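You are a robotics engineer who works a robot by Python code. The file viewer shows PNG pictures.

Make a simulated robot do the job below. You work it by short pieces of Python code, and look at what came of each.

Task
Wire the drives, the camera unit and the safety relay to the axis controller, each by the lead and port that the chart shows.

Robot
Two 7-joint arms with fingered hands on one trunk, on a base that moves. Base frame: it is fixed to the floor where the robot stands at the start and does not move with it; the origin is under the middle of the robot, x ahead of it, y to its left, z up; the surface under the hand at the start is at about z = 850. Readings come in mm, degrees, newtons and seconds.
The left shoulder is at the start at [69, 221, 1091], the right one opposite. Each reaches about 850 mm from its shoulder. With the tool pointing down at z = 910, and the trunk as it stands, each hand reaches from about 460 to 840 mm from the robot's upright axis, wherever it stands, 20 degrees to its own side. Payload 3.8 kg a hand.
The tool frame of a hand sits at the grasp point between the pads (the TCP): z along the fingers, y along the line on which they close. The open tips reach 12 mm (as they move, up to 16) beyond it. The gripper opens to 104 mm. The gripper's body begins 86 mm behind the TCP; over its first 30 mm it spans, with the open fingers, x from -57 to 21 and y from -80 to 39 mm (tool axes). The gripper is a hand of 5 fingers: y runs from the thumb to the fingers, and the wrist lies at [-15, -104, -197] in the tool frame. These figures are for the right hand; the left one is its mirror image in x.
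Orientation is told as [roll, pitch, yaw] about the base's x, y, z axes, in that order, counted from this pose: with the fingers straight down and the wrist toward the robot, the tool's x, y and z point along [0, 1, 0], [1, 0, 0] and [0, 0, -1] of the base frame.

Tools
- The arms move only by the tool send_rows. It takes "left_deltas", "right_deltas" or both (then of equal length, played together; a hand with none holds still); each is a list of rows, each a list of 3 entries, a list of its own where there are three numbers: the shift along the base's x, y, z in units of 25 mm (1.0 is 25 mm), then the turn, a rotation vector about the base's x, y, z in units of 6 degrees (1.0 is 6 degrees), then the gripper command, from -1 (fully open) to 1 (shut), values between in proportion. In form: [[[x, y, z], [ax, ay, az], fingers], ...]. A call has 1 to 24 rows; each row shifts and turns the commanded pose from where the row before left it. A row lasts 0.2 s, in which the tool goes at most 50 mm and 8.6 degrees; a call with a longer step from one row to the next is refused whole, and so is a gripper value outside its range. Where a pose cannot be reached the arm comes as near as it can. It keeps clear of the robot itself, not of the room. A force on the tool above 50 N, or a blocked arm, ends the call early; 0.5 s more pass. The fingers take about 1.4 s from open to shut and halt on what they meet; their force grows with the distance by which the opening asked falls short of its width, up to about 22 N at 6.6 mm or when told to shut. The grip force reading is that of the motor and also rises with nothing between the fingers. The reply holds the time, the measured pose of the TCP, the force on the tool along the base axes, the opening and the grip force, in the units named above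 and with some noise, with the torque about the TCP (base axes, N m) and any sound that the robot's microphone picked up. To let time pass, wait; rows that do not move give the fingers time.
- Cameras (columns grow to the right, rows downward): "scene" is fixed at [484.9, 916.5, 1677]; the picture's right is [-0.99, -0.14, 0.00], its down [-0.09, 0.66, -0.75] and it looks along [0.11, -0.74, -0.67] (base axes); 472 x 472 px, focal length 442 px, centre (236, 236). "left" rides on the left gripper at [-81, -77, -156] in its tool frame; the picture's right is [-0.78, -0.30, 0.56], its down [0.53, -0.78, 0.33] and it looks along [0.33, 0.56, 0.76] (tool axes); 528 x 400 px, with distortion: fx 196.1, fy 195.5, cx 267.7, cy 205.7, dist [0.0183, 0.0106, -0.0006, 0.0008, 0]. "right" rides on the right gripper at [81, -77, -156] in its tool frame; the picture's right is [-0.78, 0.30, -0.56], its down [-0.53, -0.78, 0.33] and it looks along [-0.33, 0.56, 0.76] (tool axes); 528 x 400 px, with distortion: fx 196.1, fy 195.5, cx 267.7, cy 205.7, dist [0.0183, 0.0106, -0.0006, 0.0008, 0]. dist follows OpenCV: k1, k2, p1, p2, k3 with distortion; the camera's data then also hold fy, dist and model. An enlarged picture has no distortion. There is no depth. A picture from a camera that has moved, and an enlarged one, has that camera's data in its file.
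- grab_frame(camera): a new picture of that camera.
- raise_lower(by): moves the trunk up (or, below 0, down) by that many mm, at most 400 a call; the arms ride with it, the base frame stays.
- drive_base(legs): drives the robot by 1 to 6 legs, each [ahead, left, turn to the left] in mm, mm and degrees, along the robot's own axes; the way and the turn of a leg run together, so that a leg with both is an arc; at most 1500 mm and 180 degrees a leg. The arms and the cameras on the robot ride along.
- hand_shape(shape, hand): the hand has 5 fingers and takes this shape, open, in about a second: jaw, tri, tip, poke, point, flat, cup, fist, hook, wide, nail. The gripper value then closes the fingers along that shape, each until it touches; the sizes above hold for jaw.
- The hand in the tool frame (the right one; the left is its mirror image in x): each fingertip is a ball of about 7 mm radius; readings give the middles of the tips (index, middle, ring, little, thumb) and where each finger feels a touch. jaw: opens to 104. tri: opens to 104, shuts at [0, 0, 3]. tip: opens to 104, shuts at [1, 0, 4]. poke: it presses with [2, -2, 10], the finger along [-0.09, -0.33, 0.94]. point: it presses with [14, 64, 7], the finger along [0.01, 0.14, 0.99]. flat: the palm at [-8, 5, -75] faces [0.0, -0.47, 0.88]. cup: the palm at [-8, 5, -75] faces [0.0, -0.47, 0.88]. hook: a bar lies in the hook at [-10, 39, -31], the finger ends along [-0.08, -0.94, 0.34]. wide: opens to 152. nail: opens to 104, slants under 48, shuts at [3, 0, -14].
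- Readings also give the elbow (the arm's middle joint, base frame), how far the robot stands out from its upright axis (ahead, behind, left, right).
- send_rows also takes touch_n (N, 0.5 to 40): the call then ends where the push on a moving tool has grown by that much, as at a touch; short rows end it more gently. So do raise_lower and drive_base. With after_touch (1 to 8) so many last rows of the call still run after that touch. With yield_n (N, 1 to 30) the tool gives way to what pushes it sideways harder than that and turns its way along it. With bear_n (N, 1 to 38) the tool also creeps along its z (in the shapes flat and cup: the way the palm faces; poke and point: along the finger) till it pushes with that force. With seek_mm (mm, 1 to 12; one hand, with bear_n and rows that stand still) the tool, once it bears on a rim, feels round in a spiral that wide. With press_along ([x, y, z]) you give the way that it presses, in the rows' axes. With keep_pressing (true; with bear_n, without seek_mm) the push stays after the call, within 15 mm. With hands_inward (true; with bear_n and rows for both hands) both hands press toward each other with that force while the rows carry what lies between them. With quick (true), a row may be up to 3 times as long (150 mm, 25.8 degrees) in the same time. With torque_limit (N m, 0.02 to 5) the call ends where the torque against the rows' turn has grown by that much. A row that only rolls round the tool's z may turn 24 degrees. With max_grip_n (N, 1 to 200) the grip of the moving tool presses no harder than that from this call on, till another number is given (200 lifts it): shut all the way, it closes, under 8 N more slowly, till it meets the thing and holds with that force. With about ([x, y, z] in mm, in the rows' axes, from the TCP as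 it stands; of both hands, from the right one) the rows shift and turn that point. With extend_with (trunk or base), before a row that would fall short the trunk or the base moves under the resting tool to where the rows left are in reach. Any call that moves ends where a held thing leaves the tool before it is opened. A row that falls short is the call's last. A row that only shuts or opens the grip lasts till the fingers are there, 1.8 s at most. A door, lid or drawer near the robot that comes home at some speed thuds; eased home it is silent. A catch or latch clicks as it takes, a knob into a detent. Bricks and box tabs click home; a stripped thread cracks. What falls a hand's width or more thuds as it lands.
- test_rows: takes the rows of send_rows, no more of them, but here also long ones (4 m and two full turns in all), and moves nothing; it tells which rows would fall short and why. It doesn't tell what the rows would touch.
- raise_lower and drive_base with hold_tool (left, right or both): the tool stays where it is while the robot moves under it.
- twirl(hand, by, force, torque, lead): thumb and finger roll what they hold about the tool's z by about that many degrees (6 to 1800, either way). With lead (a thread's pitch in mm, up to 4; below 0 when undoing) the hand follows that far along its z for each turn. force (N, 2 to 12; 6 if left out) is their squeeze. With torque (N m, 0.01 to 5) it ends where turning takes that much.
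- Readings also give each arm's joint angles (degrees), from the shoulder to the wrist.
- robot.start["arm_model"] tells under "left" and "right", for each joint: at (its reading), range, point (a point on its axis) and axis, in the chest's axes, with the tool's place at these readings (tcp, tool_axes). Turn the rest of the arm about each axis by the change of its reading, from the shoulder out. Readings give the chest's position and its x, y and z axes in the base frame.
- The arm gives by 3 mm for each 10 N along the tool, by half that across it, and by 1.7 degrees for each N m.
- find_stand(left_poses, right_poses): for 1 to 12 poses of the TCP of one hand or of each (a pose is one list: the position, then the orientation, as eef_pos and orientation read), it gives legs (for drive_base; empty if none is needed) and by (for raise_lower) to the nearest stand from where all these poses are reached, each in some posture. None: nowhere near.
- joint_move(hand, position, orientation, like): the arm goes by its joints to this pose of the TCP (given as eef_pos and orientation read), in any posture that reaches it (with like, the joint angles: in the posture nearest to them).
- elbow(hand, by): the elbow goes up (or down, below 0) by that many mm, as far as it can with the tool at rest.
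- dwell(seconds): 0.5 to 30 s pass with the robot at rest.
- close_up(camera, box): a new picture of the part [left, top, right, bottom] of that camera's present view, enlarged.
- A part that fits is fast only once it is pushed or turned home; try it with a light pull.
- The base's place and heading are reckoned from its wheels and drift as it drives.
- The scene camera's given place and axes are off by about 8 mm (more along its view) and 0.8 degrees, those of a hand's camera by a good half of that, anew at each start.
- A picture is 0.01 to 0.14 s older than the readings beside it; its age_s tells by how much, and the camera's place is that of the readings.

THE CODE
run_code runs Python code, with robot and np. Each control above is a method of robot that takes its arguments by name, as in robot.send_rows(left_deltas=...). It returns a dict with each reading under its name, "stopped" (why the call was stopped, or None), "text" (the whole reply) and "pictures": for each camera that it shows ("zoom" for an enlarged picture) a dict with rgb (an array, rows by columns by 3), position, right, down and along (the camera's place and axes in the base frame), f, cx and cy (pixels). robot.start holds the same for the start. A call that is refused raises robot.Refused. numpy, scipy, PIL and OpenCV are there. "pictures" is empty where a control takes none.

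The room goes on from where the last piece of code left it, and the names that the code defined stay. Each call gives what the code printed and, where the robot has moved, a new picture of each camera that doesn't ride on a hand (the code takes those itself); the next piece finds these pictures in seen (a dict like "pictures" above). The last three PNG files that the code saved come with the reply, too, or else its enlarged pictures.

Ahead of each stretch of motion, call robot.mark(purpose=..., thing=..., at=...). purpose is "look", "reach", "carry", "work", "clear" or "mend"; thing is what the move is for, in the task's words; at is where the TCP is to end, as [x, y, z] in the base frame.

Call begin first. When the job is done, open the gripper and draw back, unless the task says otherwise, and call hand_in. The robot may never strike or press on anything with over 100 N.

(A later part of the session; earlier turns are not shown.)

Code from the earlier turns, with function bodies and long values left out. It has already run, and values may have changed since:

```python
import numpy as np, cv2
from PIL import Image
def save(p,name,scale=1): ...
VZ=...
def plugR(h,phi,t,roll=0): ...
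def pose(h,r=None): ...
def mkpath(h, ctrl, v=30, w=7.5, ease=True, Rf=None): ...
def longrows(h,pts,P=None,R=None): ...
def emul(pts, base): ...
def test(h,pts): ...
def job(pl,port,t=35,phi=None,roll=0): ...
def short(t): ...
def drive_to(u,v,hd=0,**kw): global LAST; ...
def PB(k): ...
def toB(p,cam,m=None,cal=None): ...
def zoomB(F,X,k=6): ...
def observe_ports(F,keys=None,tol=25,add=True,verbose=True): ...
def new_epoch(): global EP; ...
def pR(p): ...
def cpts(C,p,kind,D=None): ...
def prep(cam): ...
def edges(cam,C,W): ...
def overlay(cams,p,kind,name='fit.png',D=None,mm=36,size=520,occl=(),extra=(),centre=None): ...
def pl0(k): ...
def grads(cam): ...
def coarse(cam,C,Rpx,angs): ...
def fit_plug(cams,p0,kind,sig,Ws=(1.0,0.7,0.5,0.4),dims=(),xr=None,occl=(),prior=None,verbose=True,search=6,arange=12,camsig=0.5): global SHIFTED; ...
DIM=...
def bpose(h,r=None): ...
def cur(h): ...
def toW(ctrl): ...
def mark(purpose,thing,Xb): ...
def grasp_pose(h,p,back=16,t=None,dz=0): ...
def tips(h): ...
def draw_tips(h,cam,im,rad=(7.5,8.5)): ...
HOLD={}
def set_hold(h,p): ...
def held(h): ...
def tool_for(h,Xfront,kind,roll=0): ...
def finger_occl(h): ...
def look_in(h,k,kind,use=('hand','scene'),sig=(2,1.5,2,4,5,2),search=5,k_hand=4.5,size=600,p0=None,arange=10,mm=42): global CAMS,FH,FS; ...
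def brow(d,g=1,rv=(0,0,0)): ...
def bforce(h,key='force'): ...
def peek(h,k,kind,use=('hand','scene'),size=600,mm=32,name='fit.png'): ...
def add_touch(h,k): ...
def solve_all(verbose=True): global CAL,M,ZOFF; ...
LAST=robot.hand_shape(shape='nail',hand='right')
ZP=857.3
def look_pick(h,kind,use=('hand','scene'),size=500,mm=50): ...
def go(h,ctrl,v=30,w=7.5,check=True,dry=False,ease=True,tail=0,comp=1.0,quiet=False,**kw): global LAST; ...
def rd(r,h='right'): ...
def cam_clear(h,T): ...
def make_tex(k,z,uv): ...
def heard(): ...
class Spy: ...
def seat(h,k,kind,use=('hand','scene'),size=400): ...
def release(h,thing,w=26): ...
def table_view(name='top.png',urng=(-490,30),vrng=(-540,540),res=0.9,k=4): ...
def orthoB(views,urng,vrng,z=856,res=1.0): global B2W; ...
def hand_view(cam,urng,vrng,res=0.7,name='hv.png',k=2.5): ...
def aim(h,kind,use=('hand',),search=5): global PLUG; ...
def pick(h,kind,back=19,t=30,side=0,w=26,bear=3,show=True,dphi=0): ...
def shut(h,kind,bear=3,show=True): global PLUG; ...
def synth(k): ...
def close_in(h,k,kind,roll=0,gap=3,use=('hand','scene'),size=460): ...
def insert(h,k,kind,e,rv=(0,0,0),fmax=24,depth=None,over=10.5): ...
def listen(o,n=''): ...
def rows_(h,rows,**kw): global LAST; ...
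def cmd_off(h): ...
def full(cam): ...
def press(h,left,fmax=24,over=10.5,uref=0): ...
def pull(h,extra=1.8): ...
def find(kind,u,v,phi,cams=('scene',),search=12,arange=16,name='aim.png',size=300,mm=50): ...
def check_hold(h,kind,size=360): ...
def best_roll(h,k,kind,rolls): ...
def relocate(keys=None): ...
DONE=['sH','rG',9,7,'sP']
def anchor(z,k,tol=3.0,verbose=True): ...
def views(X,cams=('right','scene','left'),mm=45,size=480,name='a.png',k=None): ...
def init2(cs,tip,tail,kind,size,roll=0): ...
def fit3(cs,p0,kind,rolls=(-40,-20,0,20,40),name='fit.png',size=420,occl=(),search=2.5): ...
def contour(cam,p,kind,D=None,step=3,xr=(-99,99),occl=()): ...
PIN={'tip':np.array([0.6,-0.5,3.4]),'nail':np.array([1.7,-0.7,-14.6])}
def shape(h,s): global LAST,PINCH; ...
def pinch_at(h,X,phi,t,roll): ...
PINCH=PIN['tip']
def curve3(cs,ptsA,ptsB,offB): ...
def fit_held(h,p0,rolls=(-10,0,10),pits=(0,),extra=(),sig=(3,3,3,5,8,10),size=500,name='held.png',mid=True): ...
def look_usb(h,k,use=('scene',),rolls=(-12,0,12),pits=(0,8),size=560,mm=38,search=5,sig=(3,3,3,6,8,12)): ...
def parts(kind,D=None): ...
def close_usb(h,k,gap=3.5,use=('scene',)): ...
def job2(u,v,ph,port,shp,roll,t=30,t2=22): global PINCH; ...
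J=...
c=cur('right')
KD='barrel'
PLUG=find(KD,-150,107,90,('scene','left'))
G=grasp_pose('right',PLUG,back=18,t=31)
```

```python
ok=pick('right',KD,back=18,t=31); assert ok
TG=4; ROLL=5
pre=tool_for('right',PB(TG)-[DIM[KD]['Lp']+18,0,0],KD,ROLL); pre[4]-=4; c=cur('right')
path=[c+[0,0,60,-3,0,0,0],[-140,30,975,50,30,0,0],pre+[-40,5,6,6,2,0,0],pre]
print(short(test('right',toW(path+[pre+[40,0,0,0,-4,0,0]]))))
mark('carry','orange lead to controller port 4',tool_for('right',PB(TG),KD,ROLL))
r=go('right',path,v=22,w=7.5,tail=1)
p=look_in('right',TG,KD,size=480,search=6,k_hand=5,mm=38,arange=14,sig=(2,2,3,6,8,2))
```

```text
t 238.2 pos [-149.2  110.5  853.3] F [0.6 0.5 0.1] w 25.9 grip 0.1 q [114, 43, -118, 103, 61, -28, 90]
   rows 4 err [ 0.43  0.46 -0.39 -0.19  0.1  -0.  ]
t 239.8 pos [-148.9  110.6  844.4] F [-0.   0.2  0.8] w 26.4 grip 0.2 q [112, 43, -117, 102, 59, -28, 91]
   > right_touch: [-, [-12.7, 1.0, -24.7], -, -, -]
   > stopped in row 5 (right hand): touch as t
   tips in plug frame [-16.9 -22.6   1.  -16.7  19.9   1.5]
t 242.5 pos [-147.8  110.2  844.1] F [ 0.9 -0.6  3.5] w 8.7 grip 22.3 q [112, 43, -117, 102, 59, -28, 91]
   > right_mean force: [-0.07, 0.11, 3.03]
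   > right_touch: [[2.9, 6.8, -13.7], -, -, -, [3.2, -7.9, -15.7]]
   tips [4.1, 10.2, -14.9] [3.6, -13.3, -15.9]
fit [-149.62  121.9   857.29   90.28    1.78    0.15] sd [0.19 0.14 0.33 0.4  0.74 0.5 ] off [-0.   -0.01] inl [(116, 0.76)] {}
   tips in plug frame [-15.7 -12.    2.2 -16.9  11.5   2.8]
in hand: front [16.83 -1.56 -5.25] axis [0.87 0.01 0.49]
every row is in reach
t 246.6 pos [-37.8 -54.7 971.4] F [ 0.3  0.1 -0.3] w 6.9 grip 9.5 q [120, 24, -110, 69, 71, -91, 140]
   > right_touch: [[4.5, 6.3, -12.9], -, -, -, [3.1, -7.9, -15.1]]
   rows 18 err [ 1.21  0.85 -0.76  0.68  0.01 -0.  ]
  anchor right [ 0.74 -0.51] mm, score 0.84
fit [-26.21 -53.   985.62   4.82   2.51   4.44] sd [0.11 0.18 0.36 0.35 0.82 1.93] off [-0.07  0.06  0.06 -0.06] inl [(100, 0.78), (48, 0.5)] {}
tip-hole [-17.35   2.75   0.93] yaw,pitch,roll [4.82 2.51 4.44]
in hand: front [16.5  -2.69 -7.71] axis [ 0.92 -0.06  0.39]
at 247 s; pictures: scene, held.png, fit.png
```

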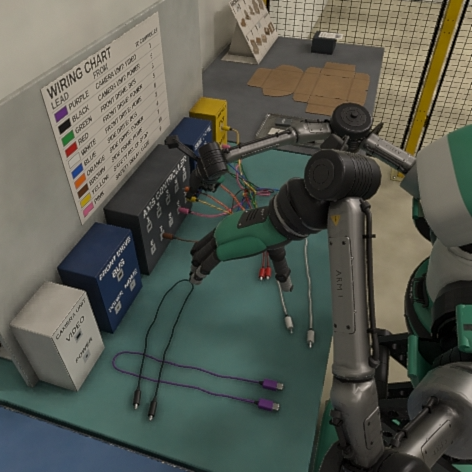

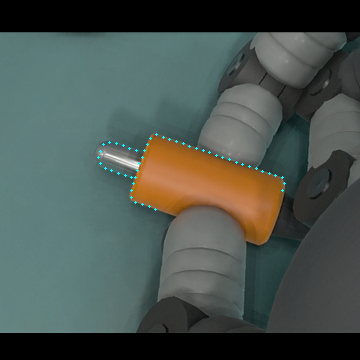

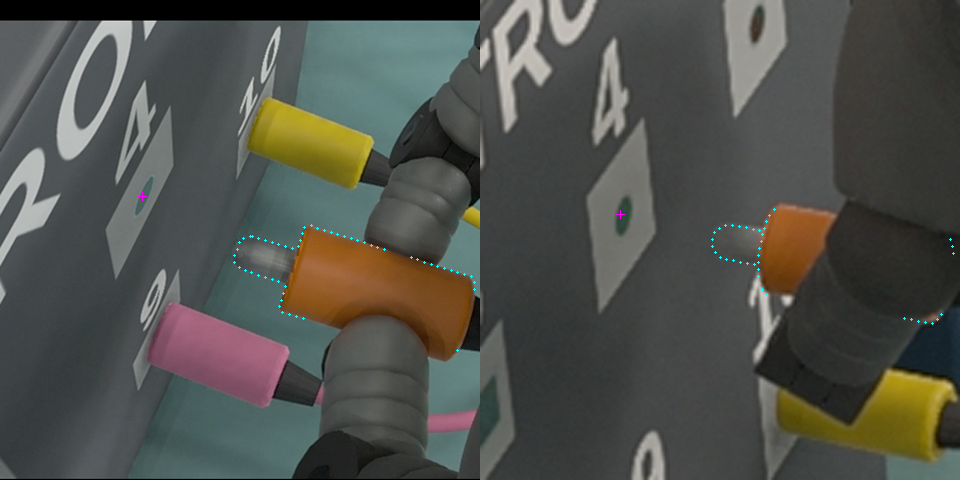

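```python
def finish(h,k,kind,roll,thing,gap=3.5,use=('hand','scene'),over=10):
    h0=HOLD[h][0].copy()
    if kind=='usb': p,e=close_usb(h,k,gap=gap,use=[u for u in use if u!='hand'])
    else: p,e=close_in(h,k,kind,roll,gap=gap,use=use,size=420)
    import os; os.replace('fit.png','near.png'); save(np.array(Image.open('near.png')),'near.png')
    if np.linalg.norm(HOLD[h][0]-h0)>2.6 or np.abs(e[1:]).max()>3 or np.abs(p[3:5]).max()>3.5 or (kind=='usb' and abs(p[5])>2.5) or not -7<e[0]<-0.8:
        print('HOLD ON: fit differs',HOLD[h][0]-h0); return False,e
    mark('work',thing,tool_for(h,PB(k),kind,roll))
    ok=insert(h,k,kind,e,depth=4.5 if kind=='barrel' else None,over=over)
    if ok:
        pull(h); DONE.append(k)
    seat(h,k,kind,size=360,use=use); print('OK' if ok else 'NOT HOME'); return ok,e
ok,e=finish('right',TG,KD,ROLL,'orange lead into controller port 4')
```

```text
camera clear 88.8 every row is in reach
t 248.0 pos [-24.  -55.8 971.1] F [ 0.2 -0.2  0.7] w 6.9 grip 9.9 q [118, 17, -109, 55, 73, -94, 138]
   > right_touch: [[5.2, 5.8, -12.6], -, -, -, [3.2, -8.8, -14.9]]
   rows 5 err [ 0.69 -0.02 -0.29 -0.26 -0.09 -0.08]
  anchor right [-0.   -0.27] mm, score 0.76
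fit [-12.36 -53.96 985.75  -0.55  -0.33   5.02] sd [0.1  0.17 0.29 0.28 0.59 1.89] off [-0.04  0.06  0.03 -0.06] inl [(116, 0.81), (29, 0.83)] {}
tip-hole [-3.46  0.95  0.62] yaw,pitch,roll [-0.55 -0.33  5.02]
in hand: front [16.15 -3.81 -8.82] axis [ 0.92 -0.06  0.4 ]
t 249.7 pos [-18.7 -57.4 971. ] F [-4.5  0.  -0.5] w 7.4 grip 20.9 q [117, 16, -109, 52, 72, -93, 136]
   > right_touch: [[3.0, 5.7, -13.9], -, -, -, [2.5, -8.7, -14.6]]
   in by 1.8
   SOUND rows heard: snap
t 251.0 pos [ -9.6 -56.4 971.3] F [-18.6  -1.8  -1.7] w 7.2 grip 21.8 q [116, 12, -109, 46, 72, -92, 133]
   > right_touch: [[3.9, 5.9, -13.8], -, -, -, [0.7, -8.4, -15.6]]
   > heard: snap
   in by 11.0 [4.5, 9.8, -13.6] [0.0, -11.5, -16.2]
t 252.4 pos [-13.9 -56.2 970.5] F [ 6.4  1.1 -0.2] w 6.7 grip 21.6 q [116, 15, -110, 50, 73, -92, 135]
   > right_touch: [[4.2, 5.1, -14.5], -, -, -, [5.0, -9.4, -14.6]]
   pull: L 12.9 moved -4.3 F [ 6.4  1.1 -0.2]
fit [  0.4  -55.14 985.07  -2.21   1.55   0.32] sd [0.32 0.26 0.25 0.44 0.9  1.99] off [ 1.03  0.37 -0.01 -0.02] inl [(80, 0.81), (16, 0.88)] {}
   seat [ 0.4  -0.14 -0.01 -2.21  1.55  0.32]
OK
at 252 s; pictures: scene, near.png, fit.png
```

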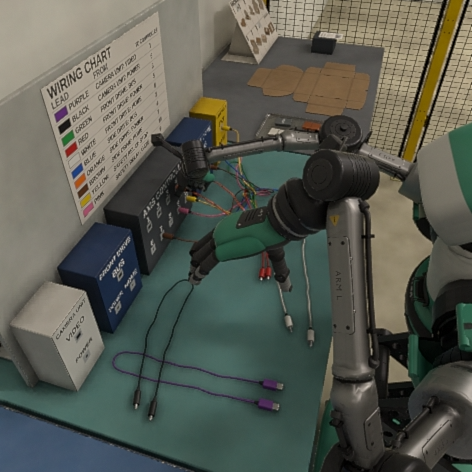

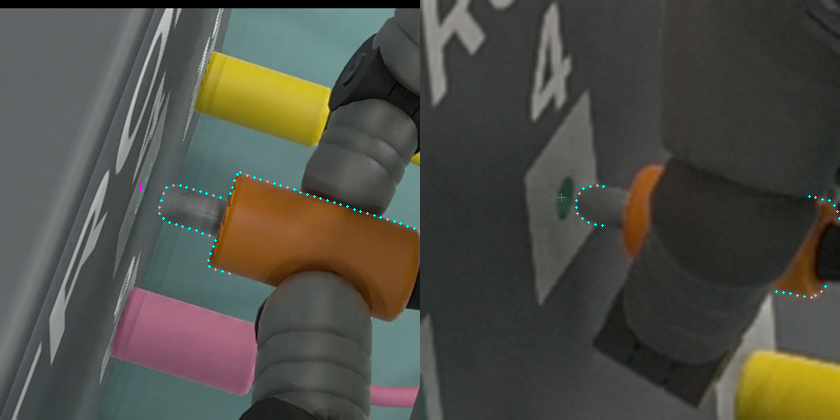

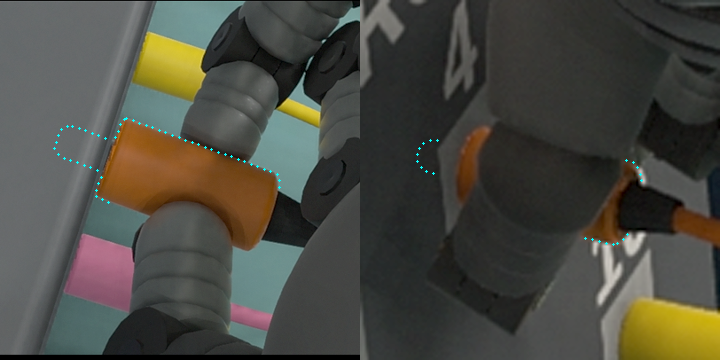

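```python
import inspect
print(cur('right'))
```

```text
[-13.87 -56.18 970.5   -3.74  22.9    4.6    0.  ]
at 252 s; pictures: none, as the robot has not moved
```

```python
table_view(name='top.png',vrng=(-400,520),res=0.8)
im=hand_view('left',(-480,0),(-200,520))
save(full('right')['rgb'],'r.png',2)
```

```text
at 252 s; pictures: top.png, hv.png, r.png
```

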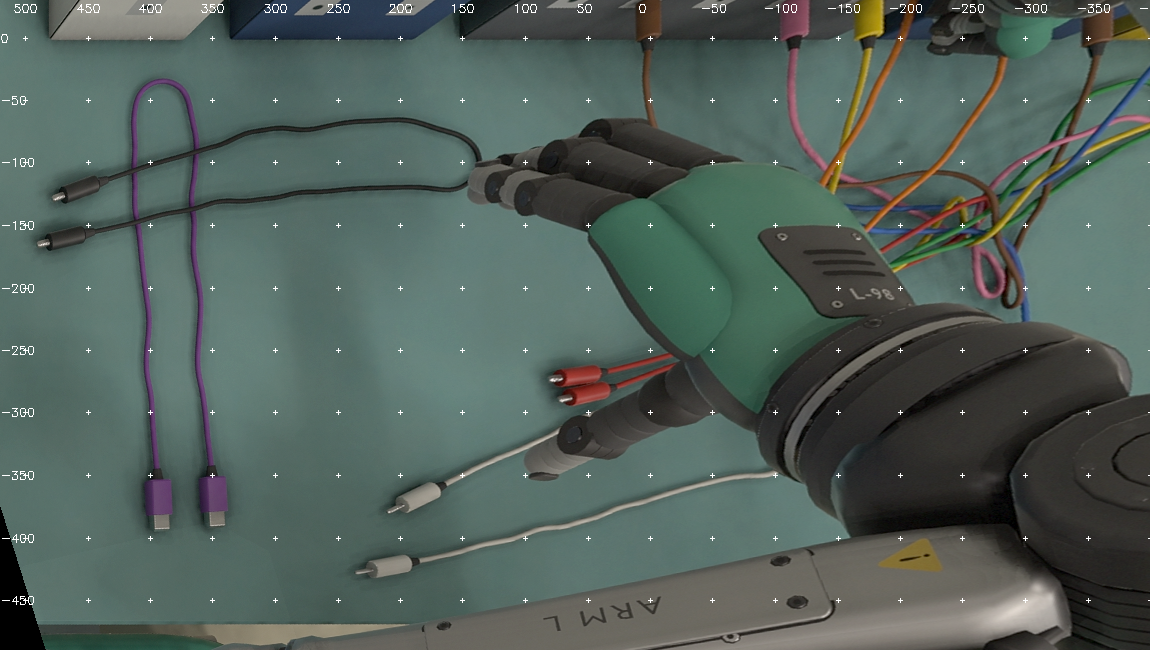

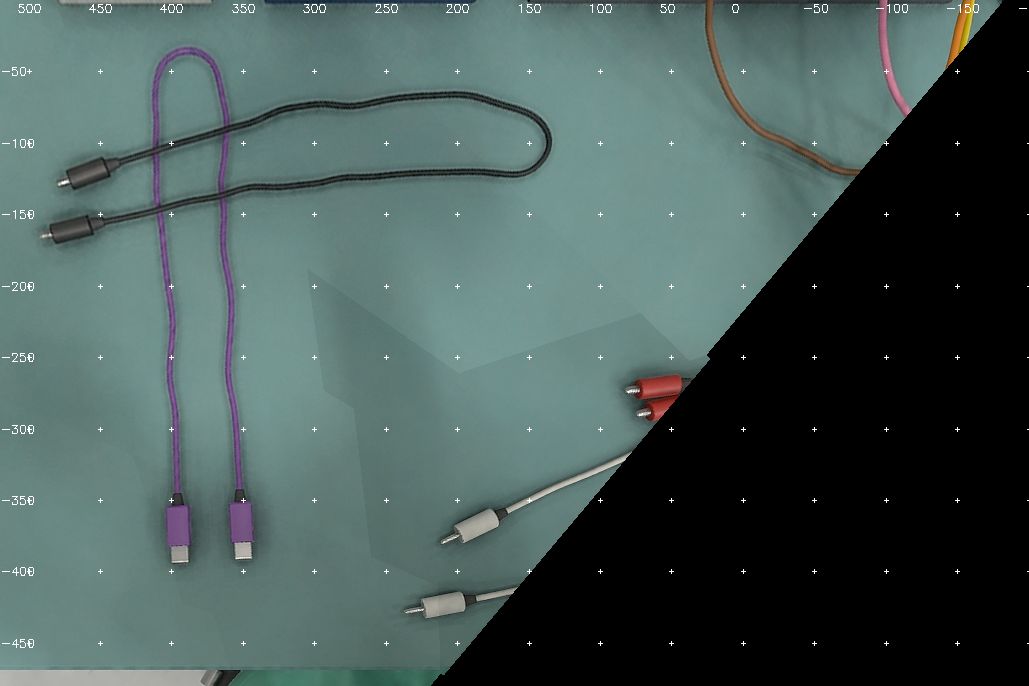

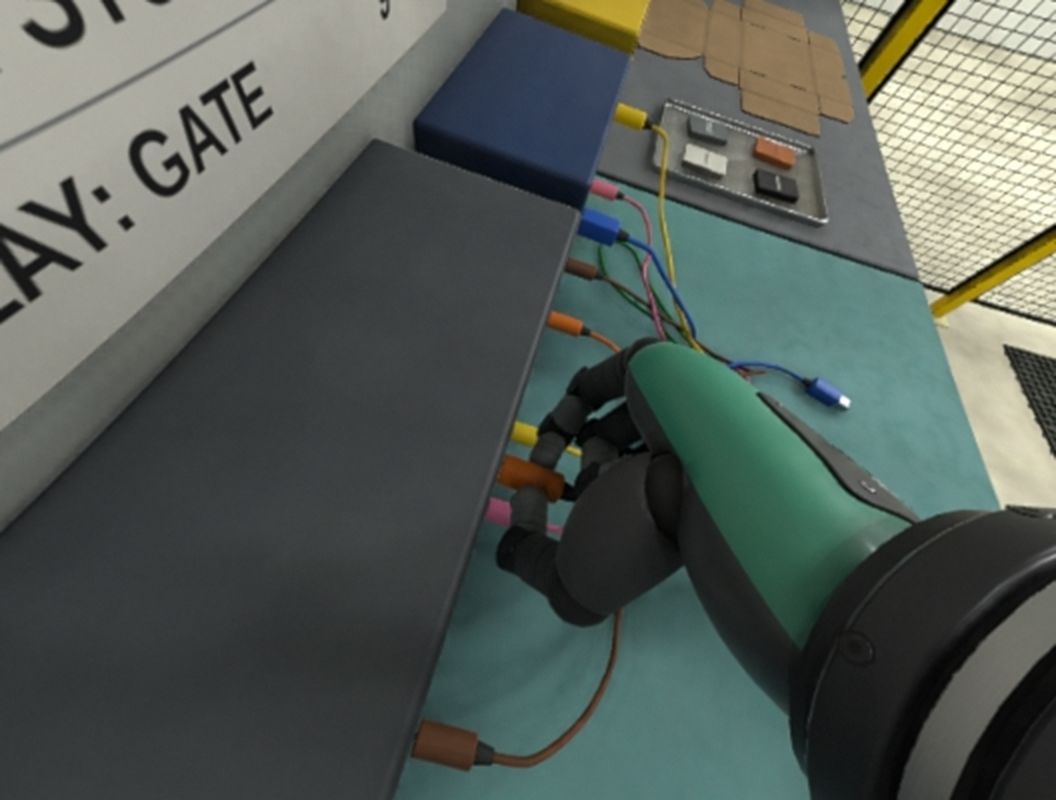

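```python
R1=find('barrel',-270,58,100,cams=('scene','left'),search=5,arange=8,name='r1.png',size=420,mm=40)
R2=find('barrel',-285,52,103,cams=('scene',),search=5,arange=8,name='r2.png',size=420,mm=40)
WA=find('jack',-368,188,118,cams=('scene','left'),search=5,arange=8,name='wa.png')
print(R1,R2,WA)
print((R2[:3]-R1[:3])@pR(R1))
print(PIN)
```

```text
fit [-272.25   74.    857.13   97.21    0.62    0.03] sd [0.22 0.44 0.39 0.17 0.42 0.5 ] off [ 0.07 -0.03 -0.28  0.32] inl [(92, 0.85), (152, 0.86)] {}
fit [-287.83   66.24  857.27  102.46    0.42    0.01] sd [0.23 0.49 0.4  0.3  0.46 0.5 ] off [-0.    0.01] inl [(92, 0.82)] {}
fit [-373.61  199.42  857.26  115.63    0.48   -0.02] sd [0.2  0.37 0.38 0.12 0.42 0.5 ] off [ 0.03 -0.04 -0.29  0.34] inl [(122, 0.92), (147, 0.82)] {}
[-272.25   74.    857.13   97.21    0.62    0.03] [-287.83   66.24  857.27  102.46    0.42    0.01] [-373.61  199.42  857.26  115.63    0.48   -0.02]
[-5.74 16.43  0.19]
{'tip': array([ 0.6, -0.5,  3.4]), 'nail': array([  1.7,  -0.7, -14.6])}
at 252 s; pictures: r1.png, r2.png, wa.png
```

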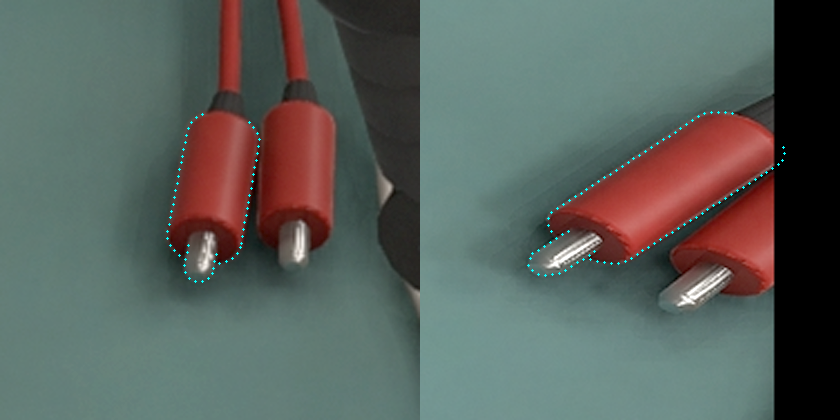

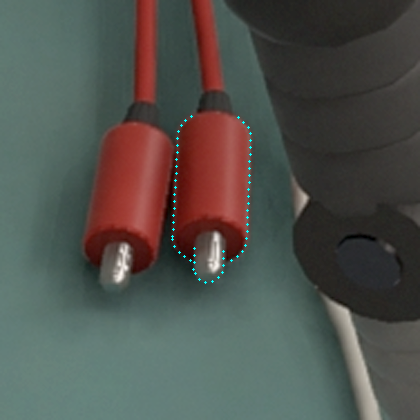

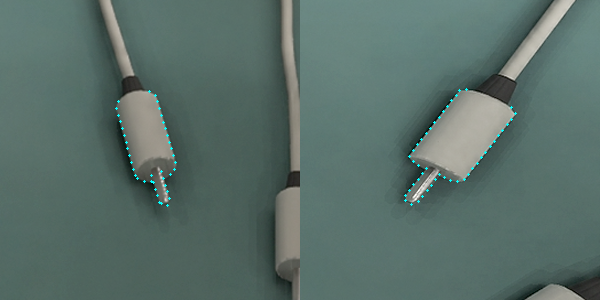

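```python
h='right'
release(h,'orange lead plug')
print(np.array(LAST['right_fingertips']))
TI=np.array(LAST['right_fingertips'])[0]; TT=np.array(LAST['right_fingertips'])[4]
def idx_pose(p,x,y,z,phi=None,t=30,roll=0):
    phi=p[3] if phi is None else phi; a=np.radians(p[3]); X=np.r_[p[:2]+x*np.array([np.cos(a),np.sin(a)])+y*np.array([-np.sin(a),np.cos(a)]),z]
    return np.r_[X-plugR(h,phi,t,roll)@TI,phi,t,roll]
KD='barrel'; PLUG=R2.copy()
G=grasp_pose(h,R2,19,30); print('G',G,'index at G in plug frame',(G[:3]+plugR(h,G[3],30)@TI-R2[:3])@pR(R2),'thumb',(G[:3]+plugR(h,G[3],30)@TT-R2[:3])@pR(R2))
H=idx_pose(R2,12,-8.5,ZP+42); print(H)
c=cur(h)
mark('reach','red lead plug',G)
go(h,[np.r_[c[:3]+[-14,0,38],c[3:6],26],[-110,-30,1020,25,27,2,26],[-240,45,965,85,30,0,26],np.r_[H[:2],H[2]+15,H[3:6],26],np.r_[H,26]],tail=1)
F=full(h); save(F['rgb'],'r.png',2)
```

```text
t 253.5 pos [-13.2 -57.5 971.1] F [-0.3 -0.5  1. ] w 26.4 grip 0.1 q [116, 14, -109, 49, 73, -92, 135]
[[  3.5  20.3 -14. ]
 [ -8.7  -3.3 -53.2]
 [-25.6  -6.1 -61.3]
 [-37.2  -7.6 -66.3]
 [  2.6 -22.9 -14.2]]
G [-284.3    53.53  843.78  102.46   30.      0.  ] index at G in plug frame [-17.14 -21.     0.51] thumb [-18.02  22.2    0.23]
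[-302.8    79.29  885.43  102.46   30.      0.  ]
t 257.8 pos [-304.4   78.2  886.7] F [0.  0.5 0. ] w 26.5 grip 0.0 q [119, 69, -117, 135, 63, -36, 77]
   rows 19 err [-1.57 -1.13  1.27 -0.2  -0.2   0.1 ]
at 258 s; pictures: scene, r.png
```

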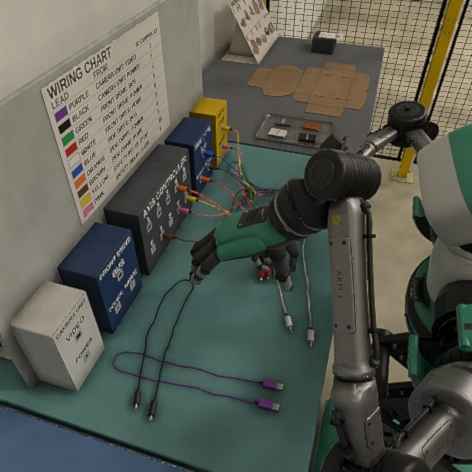

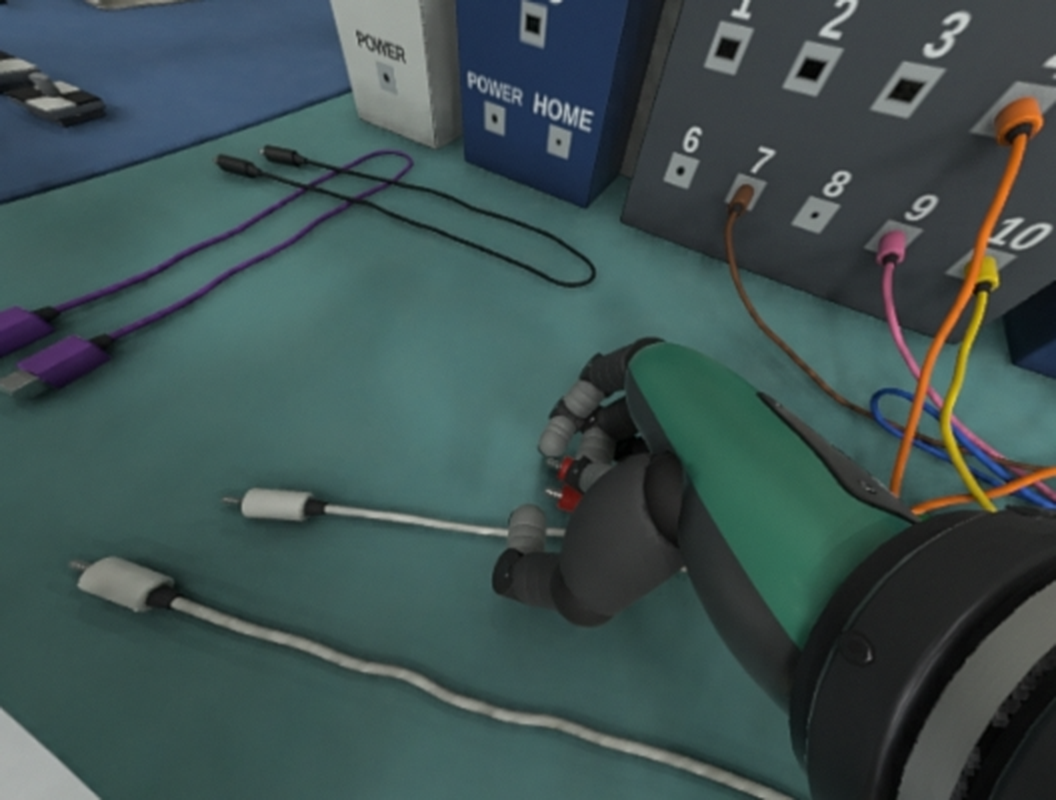

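```python
Z=zoomB(F,R2[:3]+[5,5,0],k=6); Zs=zoomB(full('scene'),R2[:3]+[5,5,0],k=6)
a=overlay([Z,Zs],R2,'barrel',name=None,size=500,mm=36,centre=R2[:3]+[5,5,10],extra=[tips(h)[0],tips(h)[4]])
b=overlay([Z,Zs],R1,'barrel',name=None,size=500,mm=36,centre=R2[:3]+[5,5,10])
save(np.vstack([a,b]),'aim.png'); print((tips(h)[[0,4]]-R2[:3])@pR(R2))
```

```text
[[10.65 -7.32 42.71]
 [ 9.88 34.28 43.17]]
at 258 s; pictures: aim.png
```

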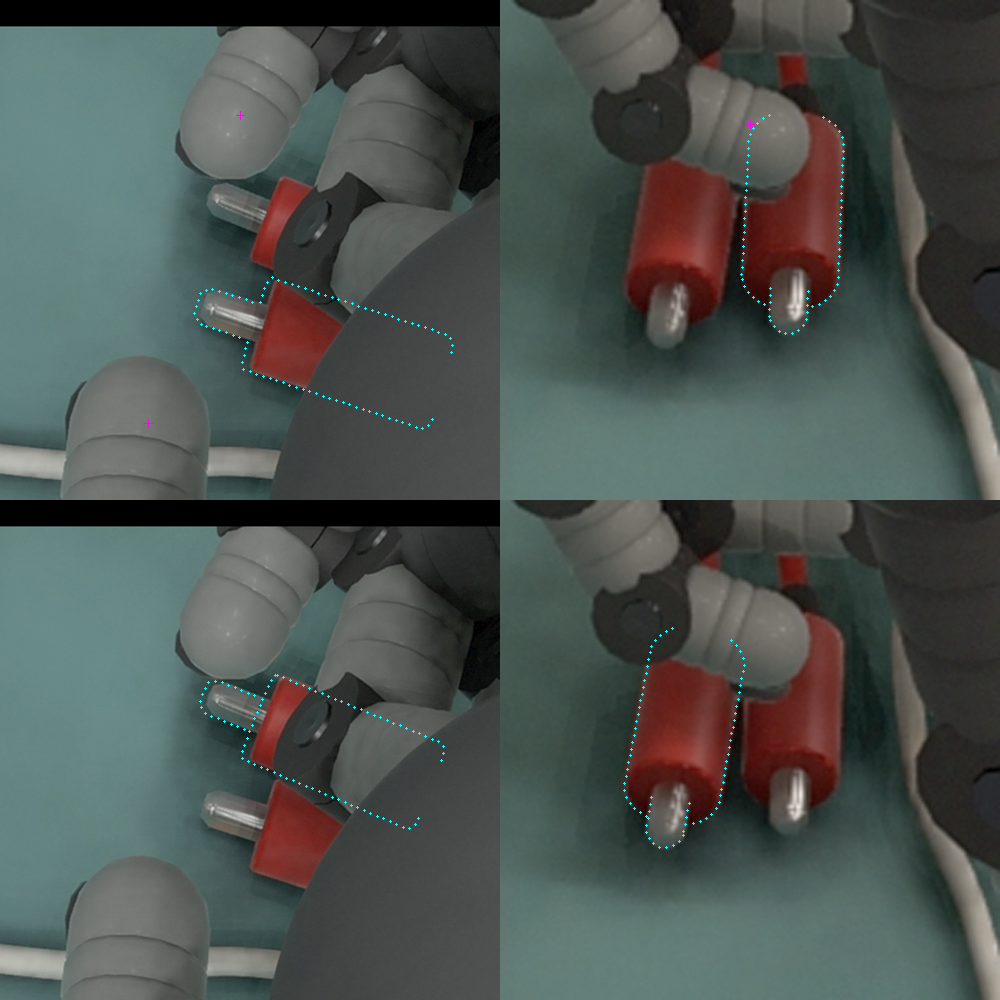

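```python
KD='jack'; TG='8' if '7' in DONE else 8; print(DONE)
PLUG=WA.copy(); G=grasp_pose(h,PLUG,18.5,30)
mark('reach','white lead plug',G)
c=cur(h)
go(h,[np.r_[(c[:2]+G[:2])/2,G[2]+50,(c[3]+G[3])/2,30,0,26],np.r_[G[:2],G[2]+42,G[3:6],26]],tail=1)
aim(h,KD); print(PLUG)
```

```text
['sH', 'rG', 9, 7, 'sP', 'rS', 10, 'sB', 4]
t 259.5 pos [-367.3  189.   885.5] F [-0.6 -0.9 -0.2] w 26.5 grip 0.1 q [114, 49, -111, 137, 55, -38, 90]
   rows 7 err [ 0.22  0.72 -0.27  0.13 -0.2  -0.1 ]
fit [-372.63  198.22  857.24  115.87    0.32   -0.01] sd [0.15 0.14 0.36 0.23 0.46 0.5 ] off [0. 0.] inl [(106, 0.9)] {}
[-372.63  198.22  857.24  115.87    0.32   -0.01]
at 259 s; pictures: scene, aim.png
```

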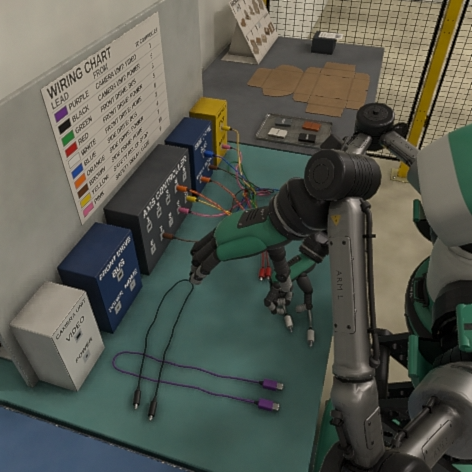

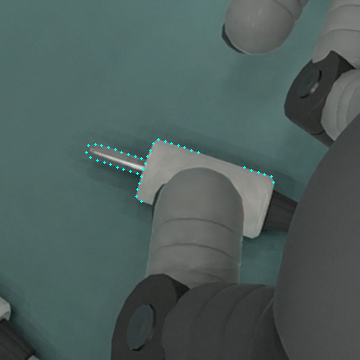

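```python
ok=pick(h,KD,back=18.5,t=30); print(ok,HOLD[h][0])
for ro in (6,10,14):
    T=tool_for(h,PB(TG),KD,ro); print(ro,T.round(1),cam_clear(h,T))
print(best_roll(h,TG,KD,[10,14,6]))
```

```text
t 260.5 pos [-366.4  188.6  851.9] F [0.3 0.2 0.6] w 26.5 grip 0.1 q [109, 49, -113, 135, 46, -36, 92]
   rows 4 err [ 0.08  1.44 -1.84 -0.01  0.4  -0.2 ]
t 262.0 pos [-365.1  187.7  844.3] F [ 0.2 -0.1  0.9] w 26.6 grip 0.1 q [108, 49, -113, 135, 45, -36, 92]
   > right_touch: [-, [-11.7, -0.5, -24.2], -, -, -]
   > stopped in row 5 (right hand): touch as t
   tips in plug frame [-17.7 -23.    0.6 -18.6  18.6   0.8]
t 264.3 pos [-366.9  185.7  844.9] F [-0.6 -0.7  4. ] w 7.8 grip 22.3 q [107, 49, -113, 135, 44, -36, 92]
   > right_mean force: [-0.22, -0.87, 4.0]
   > right_touch: [[5.0, 6.1, -11.9], -, -, -, [4.4, -9.5, -13.2]]
   tips [3.9, 9.8, -14.2] [3.6, -13.3, -15.1]
fit [-375.18  198.    856.71  117.79    0.27   -0.06] sd [0.16 0.16 0.32 0.36 0.7  0.5 ] off [-0.    0.02] inl [(132, 0.89)] {}
   tips in plug frame [-18.8 -11.2   2.5 -18.7  11.9   3.1]
in hand: front [18.6  -2.05 -2.83] axis [ 0.86 -0.04  0.5 ]
True [18.6  -2.05 -2.83]
6 [-14.8  -0.3 898.2  -2.   29.8   6.    0. ] 19.680962476637433
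10 [-14.8   0.5 898.2  -2.1  29.7  10.    0. ] 24.464165034580446
14 [-14.8   1.4 898.3  -2.1  29.5  14.    0. ] 28.436778430239656
10 every row is in reach
10
at 264 s; pictures: scene, held.png
```

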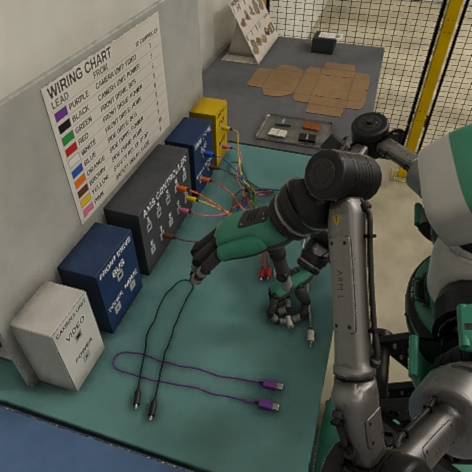

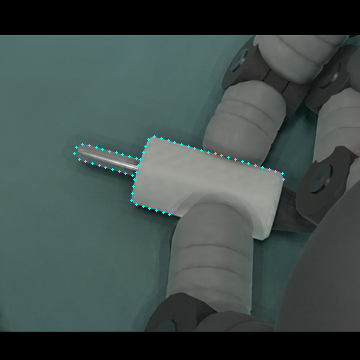

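```python
ROLL=10
pre=tool_for(h,PB(TG)-[DIM[KD]['Lp']+18,0,0],KD,ROLL); pre[4]-=3
mark('carry','white lead plug to controller port 8',pre)
c=cur(h)
go(h,[np.r_[c[:3]+[4,-8,45],c[3:6],0],[-320,125,985,95,30,2,0],[-190,45,985,35,28,6,0],np.r_[pre[:3]+[-45,3,25],pre[3]+3,pre[4:6],0],pre],tail=1)
p=look_in(h,TG,KD,size=480,search=6,k_hand=5,mm=38,arange=14,sig=(2,2,3,6,8,2))
```

```text
t 269.1 pos [-46.6   0.3 896.8] F [0.3 0.2 0.1] w 7.0 grip 21.9 q [113, 19, -111, 69, 71, -86, 154]
   > right_touch: [[3.9, 4.6, -12.7], -, -, -, [3.4, -8.0, -13.5]]
   rows 22 err [ 0.02 -0.19 -1.44  0.32  0.04  0.41]
  anchor right [-0.72 -0.21] mm, score 0.87
fit [-34.74   0.35 910.53   0.65   2.16  10.75] sd [0.11 0.14 0.26 0.2  0.57 1.96] off [-0.04  0.03  0.04 -0.03] inl [(123, 0.9), (52, 0.73)] {}
tip-hole [-20.86   0.5    0.97] yaw,pitch,roll [ 0.65  2.16 10.75]
in hand: front [16.66 -2.83 -6.67] axis [ 0.91 -0.05  0.42]
at 269 s; pictures: scene, fit.png
```

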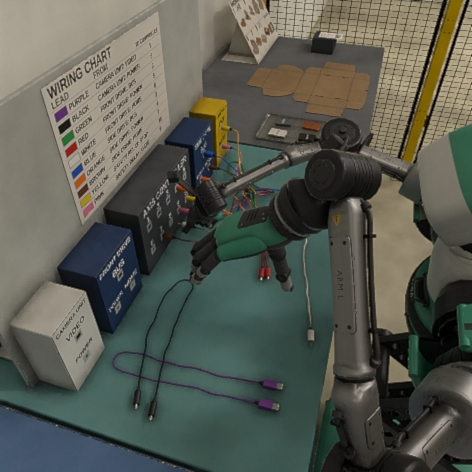

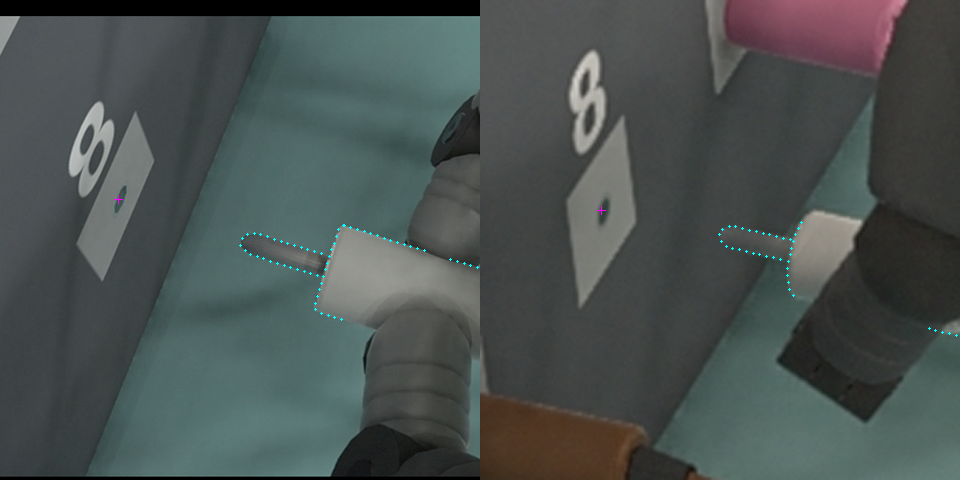

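```python
ok,e=finish(h,TG,KD,ROLL,'white lead plug into controller port 8')
```

```text
camera clear 21.3 every row is in reach
t 270.3 pos [-30.5  -0.1 896.8] F [ 0.7 -0.4  0.7] w 7.0 grip 22.3 q [111, 15, -110, 59, 72, -87, 148]
   > right_touch: [[4.0, 4.8, -12.6], -, -, -, [2.2, -8.0, -13.1]]
   rows 6 err [-0.72 -0.14 -0.01  0.24  0.27 -0.17]
  anchor right [-0.59 -1.01] mm, score 0.82
fit [-17.2    0.32 908.91   0.13  -0.24   9.89] sd [0.1  0.13 0.26 0.21 0.53 1.94] off [-0.05  0.04  0.04 -0.04] inl [(129, 0.74), (51, 0.55)] {}
tip-hole [-3.3   0.36 -1.23] yaw,pitch,roll [ 0.13 -0.24  9.89]
in hand: front [17.   -3.04 -5.11] axis [ 0.9  -0.04  0.43]
t 272.2 pos [-19.5  -0.8 898.3] F [-2.8 -0.9 -0.3] w 7.1 grip 21.9 q [110, 12, -110, 54, 72, -86, 145]
   > right_touch: [[3.0, 4.9, -12.3], -, -, -, [3.0, -7.5, -14.5]]
   in by 7.7
   SOUND rows heard: snap
t 273.5 pos [-10.    0.5 896.9] F [-16.6  -1.7  -1.2] w 7.9 grip 22.3 q [109, 9, -109, 47, 72, -86, 142]
   > right_touch: [[3.2, 6.7, -12.3], -, -, -, [2.4, -8.2, -14.1]]
   > heard: snap
   in by 17.2 [4.5, 9.7, -13.9] [0.4, -12.5, -16.1]
t 274.6 pos [-12.9  -0.1 896.8] F [ 6.4 -0.8  0.6] w 7.7 grip 22.1 q [110, 11, -109, 51, 72, -86, 144]
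   > right_touch: [[4.4, 5.2, -11.9], -, -, -, [3.5, -7.7, -13.8]]
   pull: L 11.3 moved -2.8 F [ 6.4 -0.8  0.6]
fit [  0.23  -0.04 910.04  -1.3    2.24  -0.01] sd [0.28 0.25 0.26 0.47 1.14 2.  ] off [ 0.08  0.44 -0.   -0.01] inl [(84, 0.7), (25, 0.56)] {}
   seat [ 0.23 -0.04 -0.04 -1.3   2.24 -0.01]
OK
at 275 s; pictures: scene, near.png, fit.png
```

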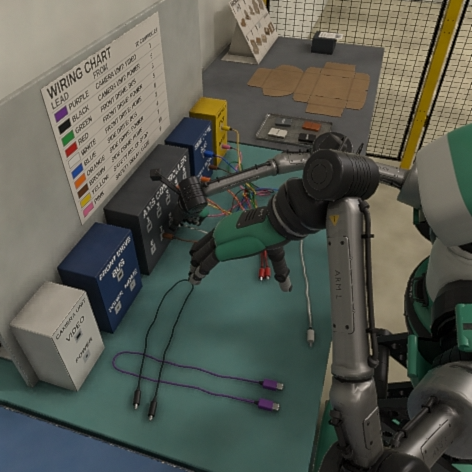

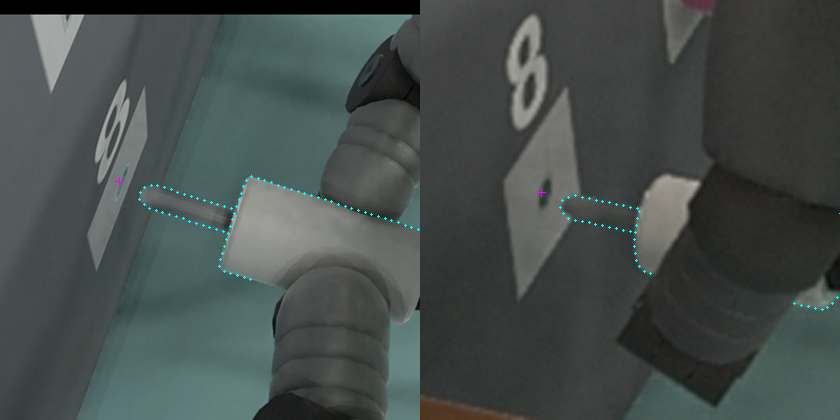

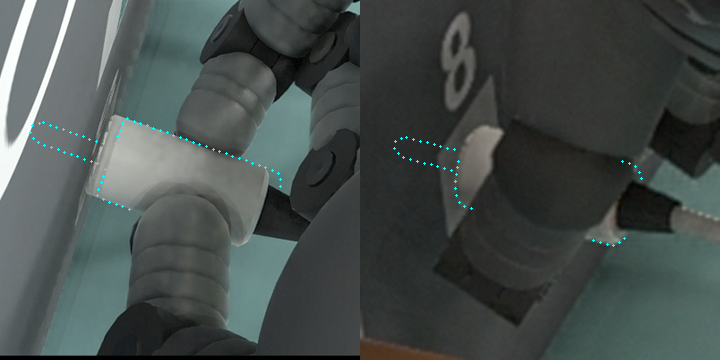

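```python
table_view(name='top.png',urng=(-480,20),vrng=(-350,300),res=0.6)
R1=find('barrel',-270,60,97,cams=('scene',),search=5,arange=8,name='r1.png',size=420,mm=60)
R2=find('barrel',-285,52,102,cams=('scene',),search=5,arange=8,name=None)
print(R1,R2)
save(full('right')['rgb'],'r.png',2)
```

```text
fit [-272.3    74.21  857.21  100.13    0.46    0.03] sd [0.23 0.49 0.4  0.31 0.46 0.5 ] off [0.   0.02] inl [(94, 0.83)] {}
fit [-287.11   66.76  857.28  106.03    0.35   -0.01] sd [0.23 0.49 0.4  0.3  0.47 0.5 ] off [-0.    0.01] inl [(92, 0.7)] {}
[-272.3    74.21  857.21  100.13    0.46    0.03] [-287.11   66.76  857.28  106.03    0.35   -0.01]
at 275 s; pictures: top.png, r1.png, r.png
```

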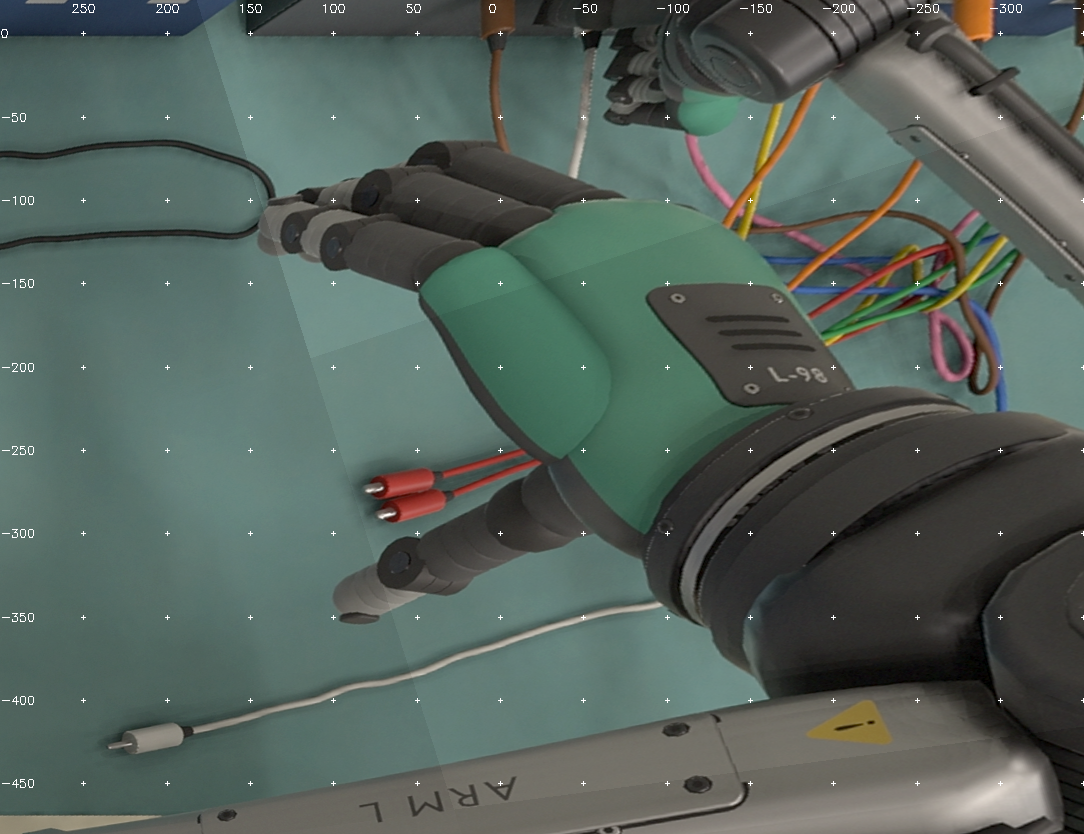

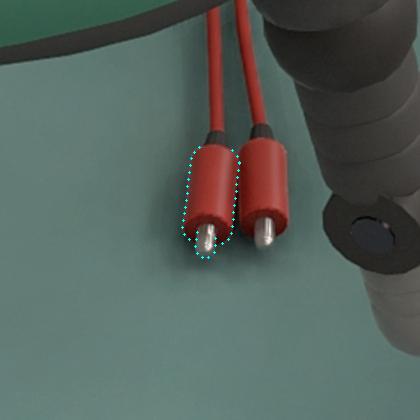

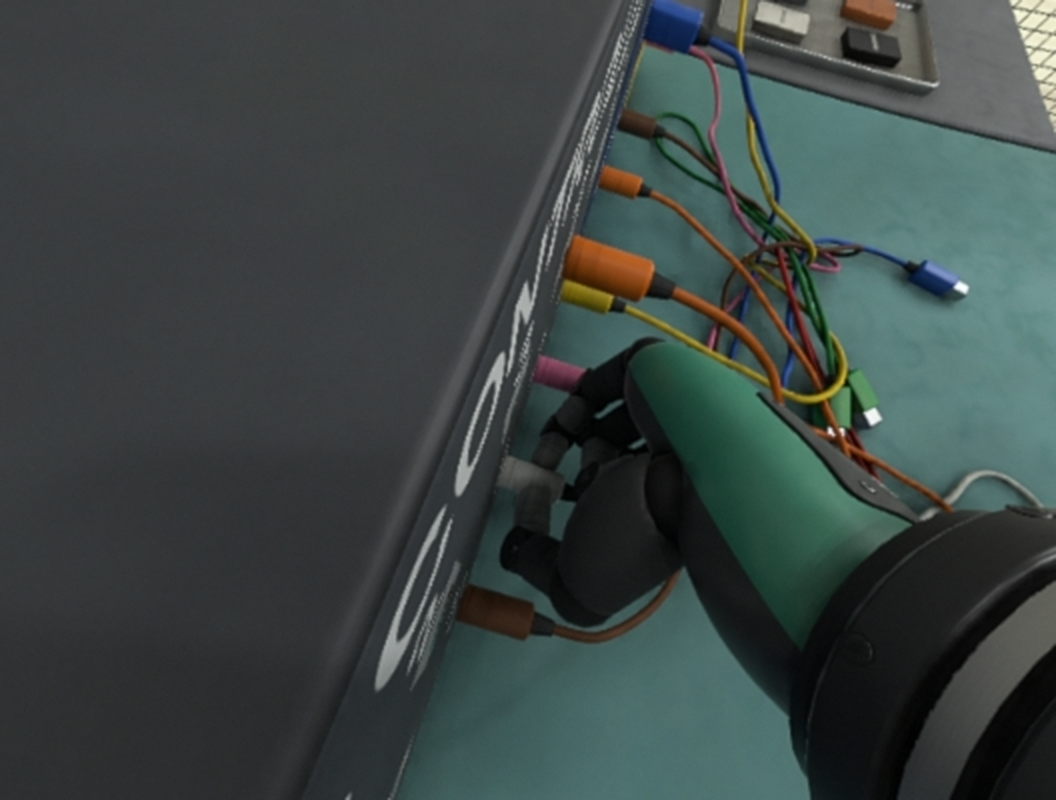

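```python
release(h,'white lead plug',w=21)
KD='barrel'; TG=5; PLUG=R2.copy()
H=idx_pose(R2,-16,-7.3,ZP+42,phi=104); G=grasp_pose(h,R2,19,30)
c=cur(h); mark('reach','red lead plug',G)
go(h,[np.r_[c[:3]+[-12,1,22],c[3:6],21],[-90,14,945,5,27,7,24],[-215,45,955,65,30,2,26],np.r_[H[:2],H[2]+22,H[3:6],26],np.r_[H,26]],tail=1)
F=full(h); Z=zoomB(F,R2[:3]+[8,-8,0],k=5); Zs=zoomB(full('scene'),R2[:3]+[5,5,0],k=6)
a=overlay([Z,Zs],R2,'barrel',name=None,size=500,mm=40,centre=R2[:3]+[5,-5,10],extra=[tips(h)[0],tips(h)[4]])
b=overlay([Z,Zs],R1,'barrel',name=None,size=500,mm=40,centre=R2[:3]+[5,-5,10])
save(np.vstack([a,b]),'aim.png'); print((tips(h)[[0,4]]-R2[:3])@pR(R2)); save(F['rgb'],'r.png',2)
```

```text
t 275.6 pos [-14.1   0.5 899.6] F [-0.   0.8  1.8] w 21.9 grip 0.0 q [110, 11, -109, 51, 72, -86, 144]
   > right_touch: [[1.6, 48.1, -24.7], -, -, -, -]
t 279.6 pos [-298.6   51.8  884.1] F [0.2 0.3 0.1] w 25.7 grip 0.0 q [123, 73, -121, 133, 72, -33, 64]
   rows 19 err [-2.23 -0.58 -1.33 -0.04 -0.2   0.1 ]
[[-16.8   -3.98  40.22]
 [-15.58  35.5   41.67]]
at 280 s; pictures: scene, aim.png, r.png
```

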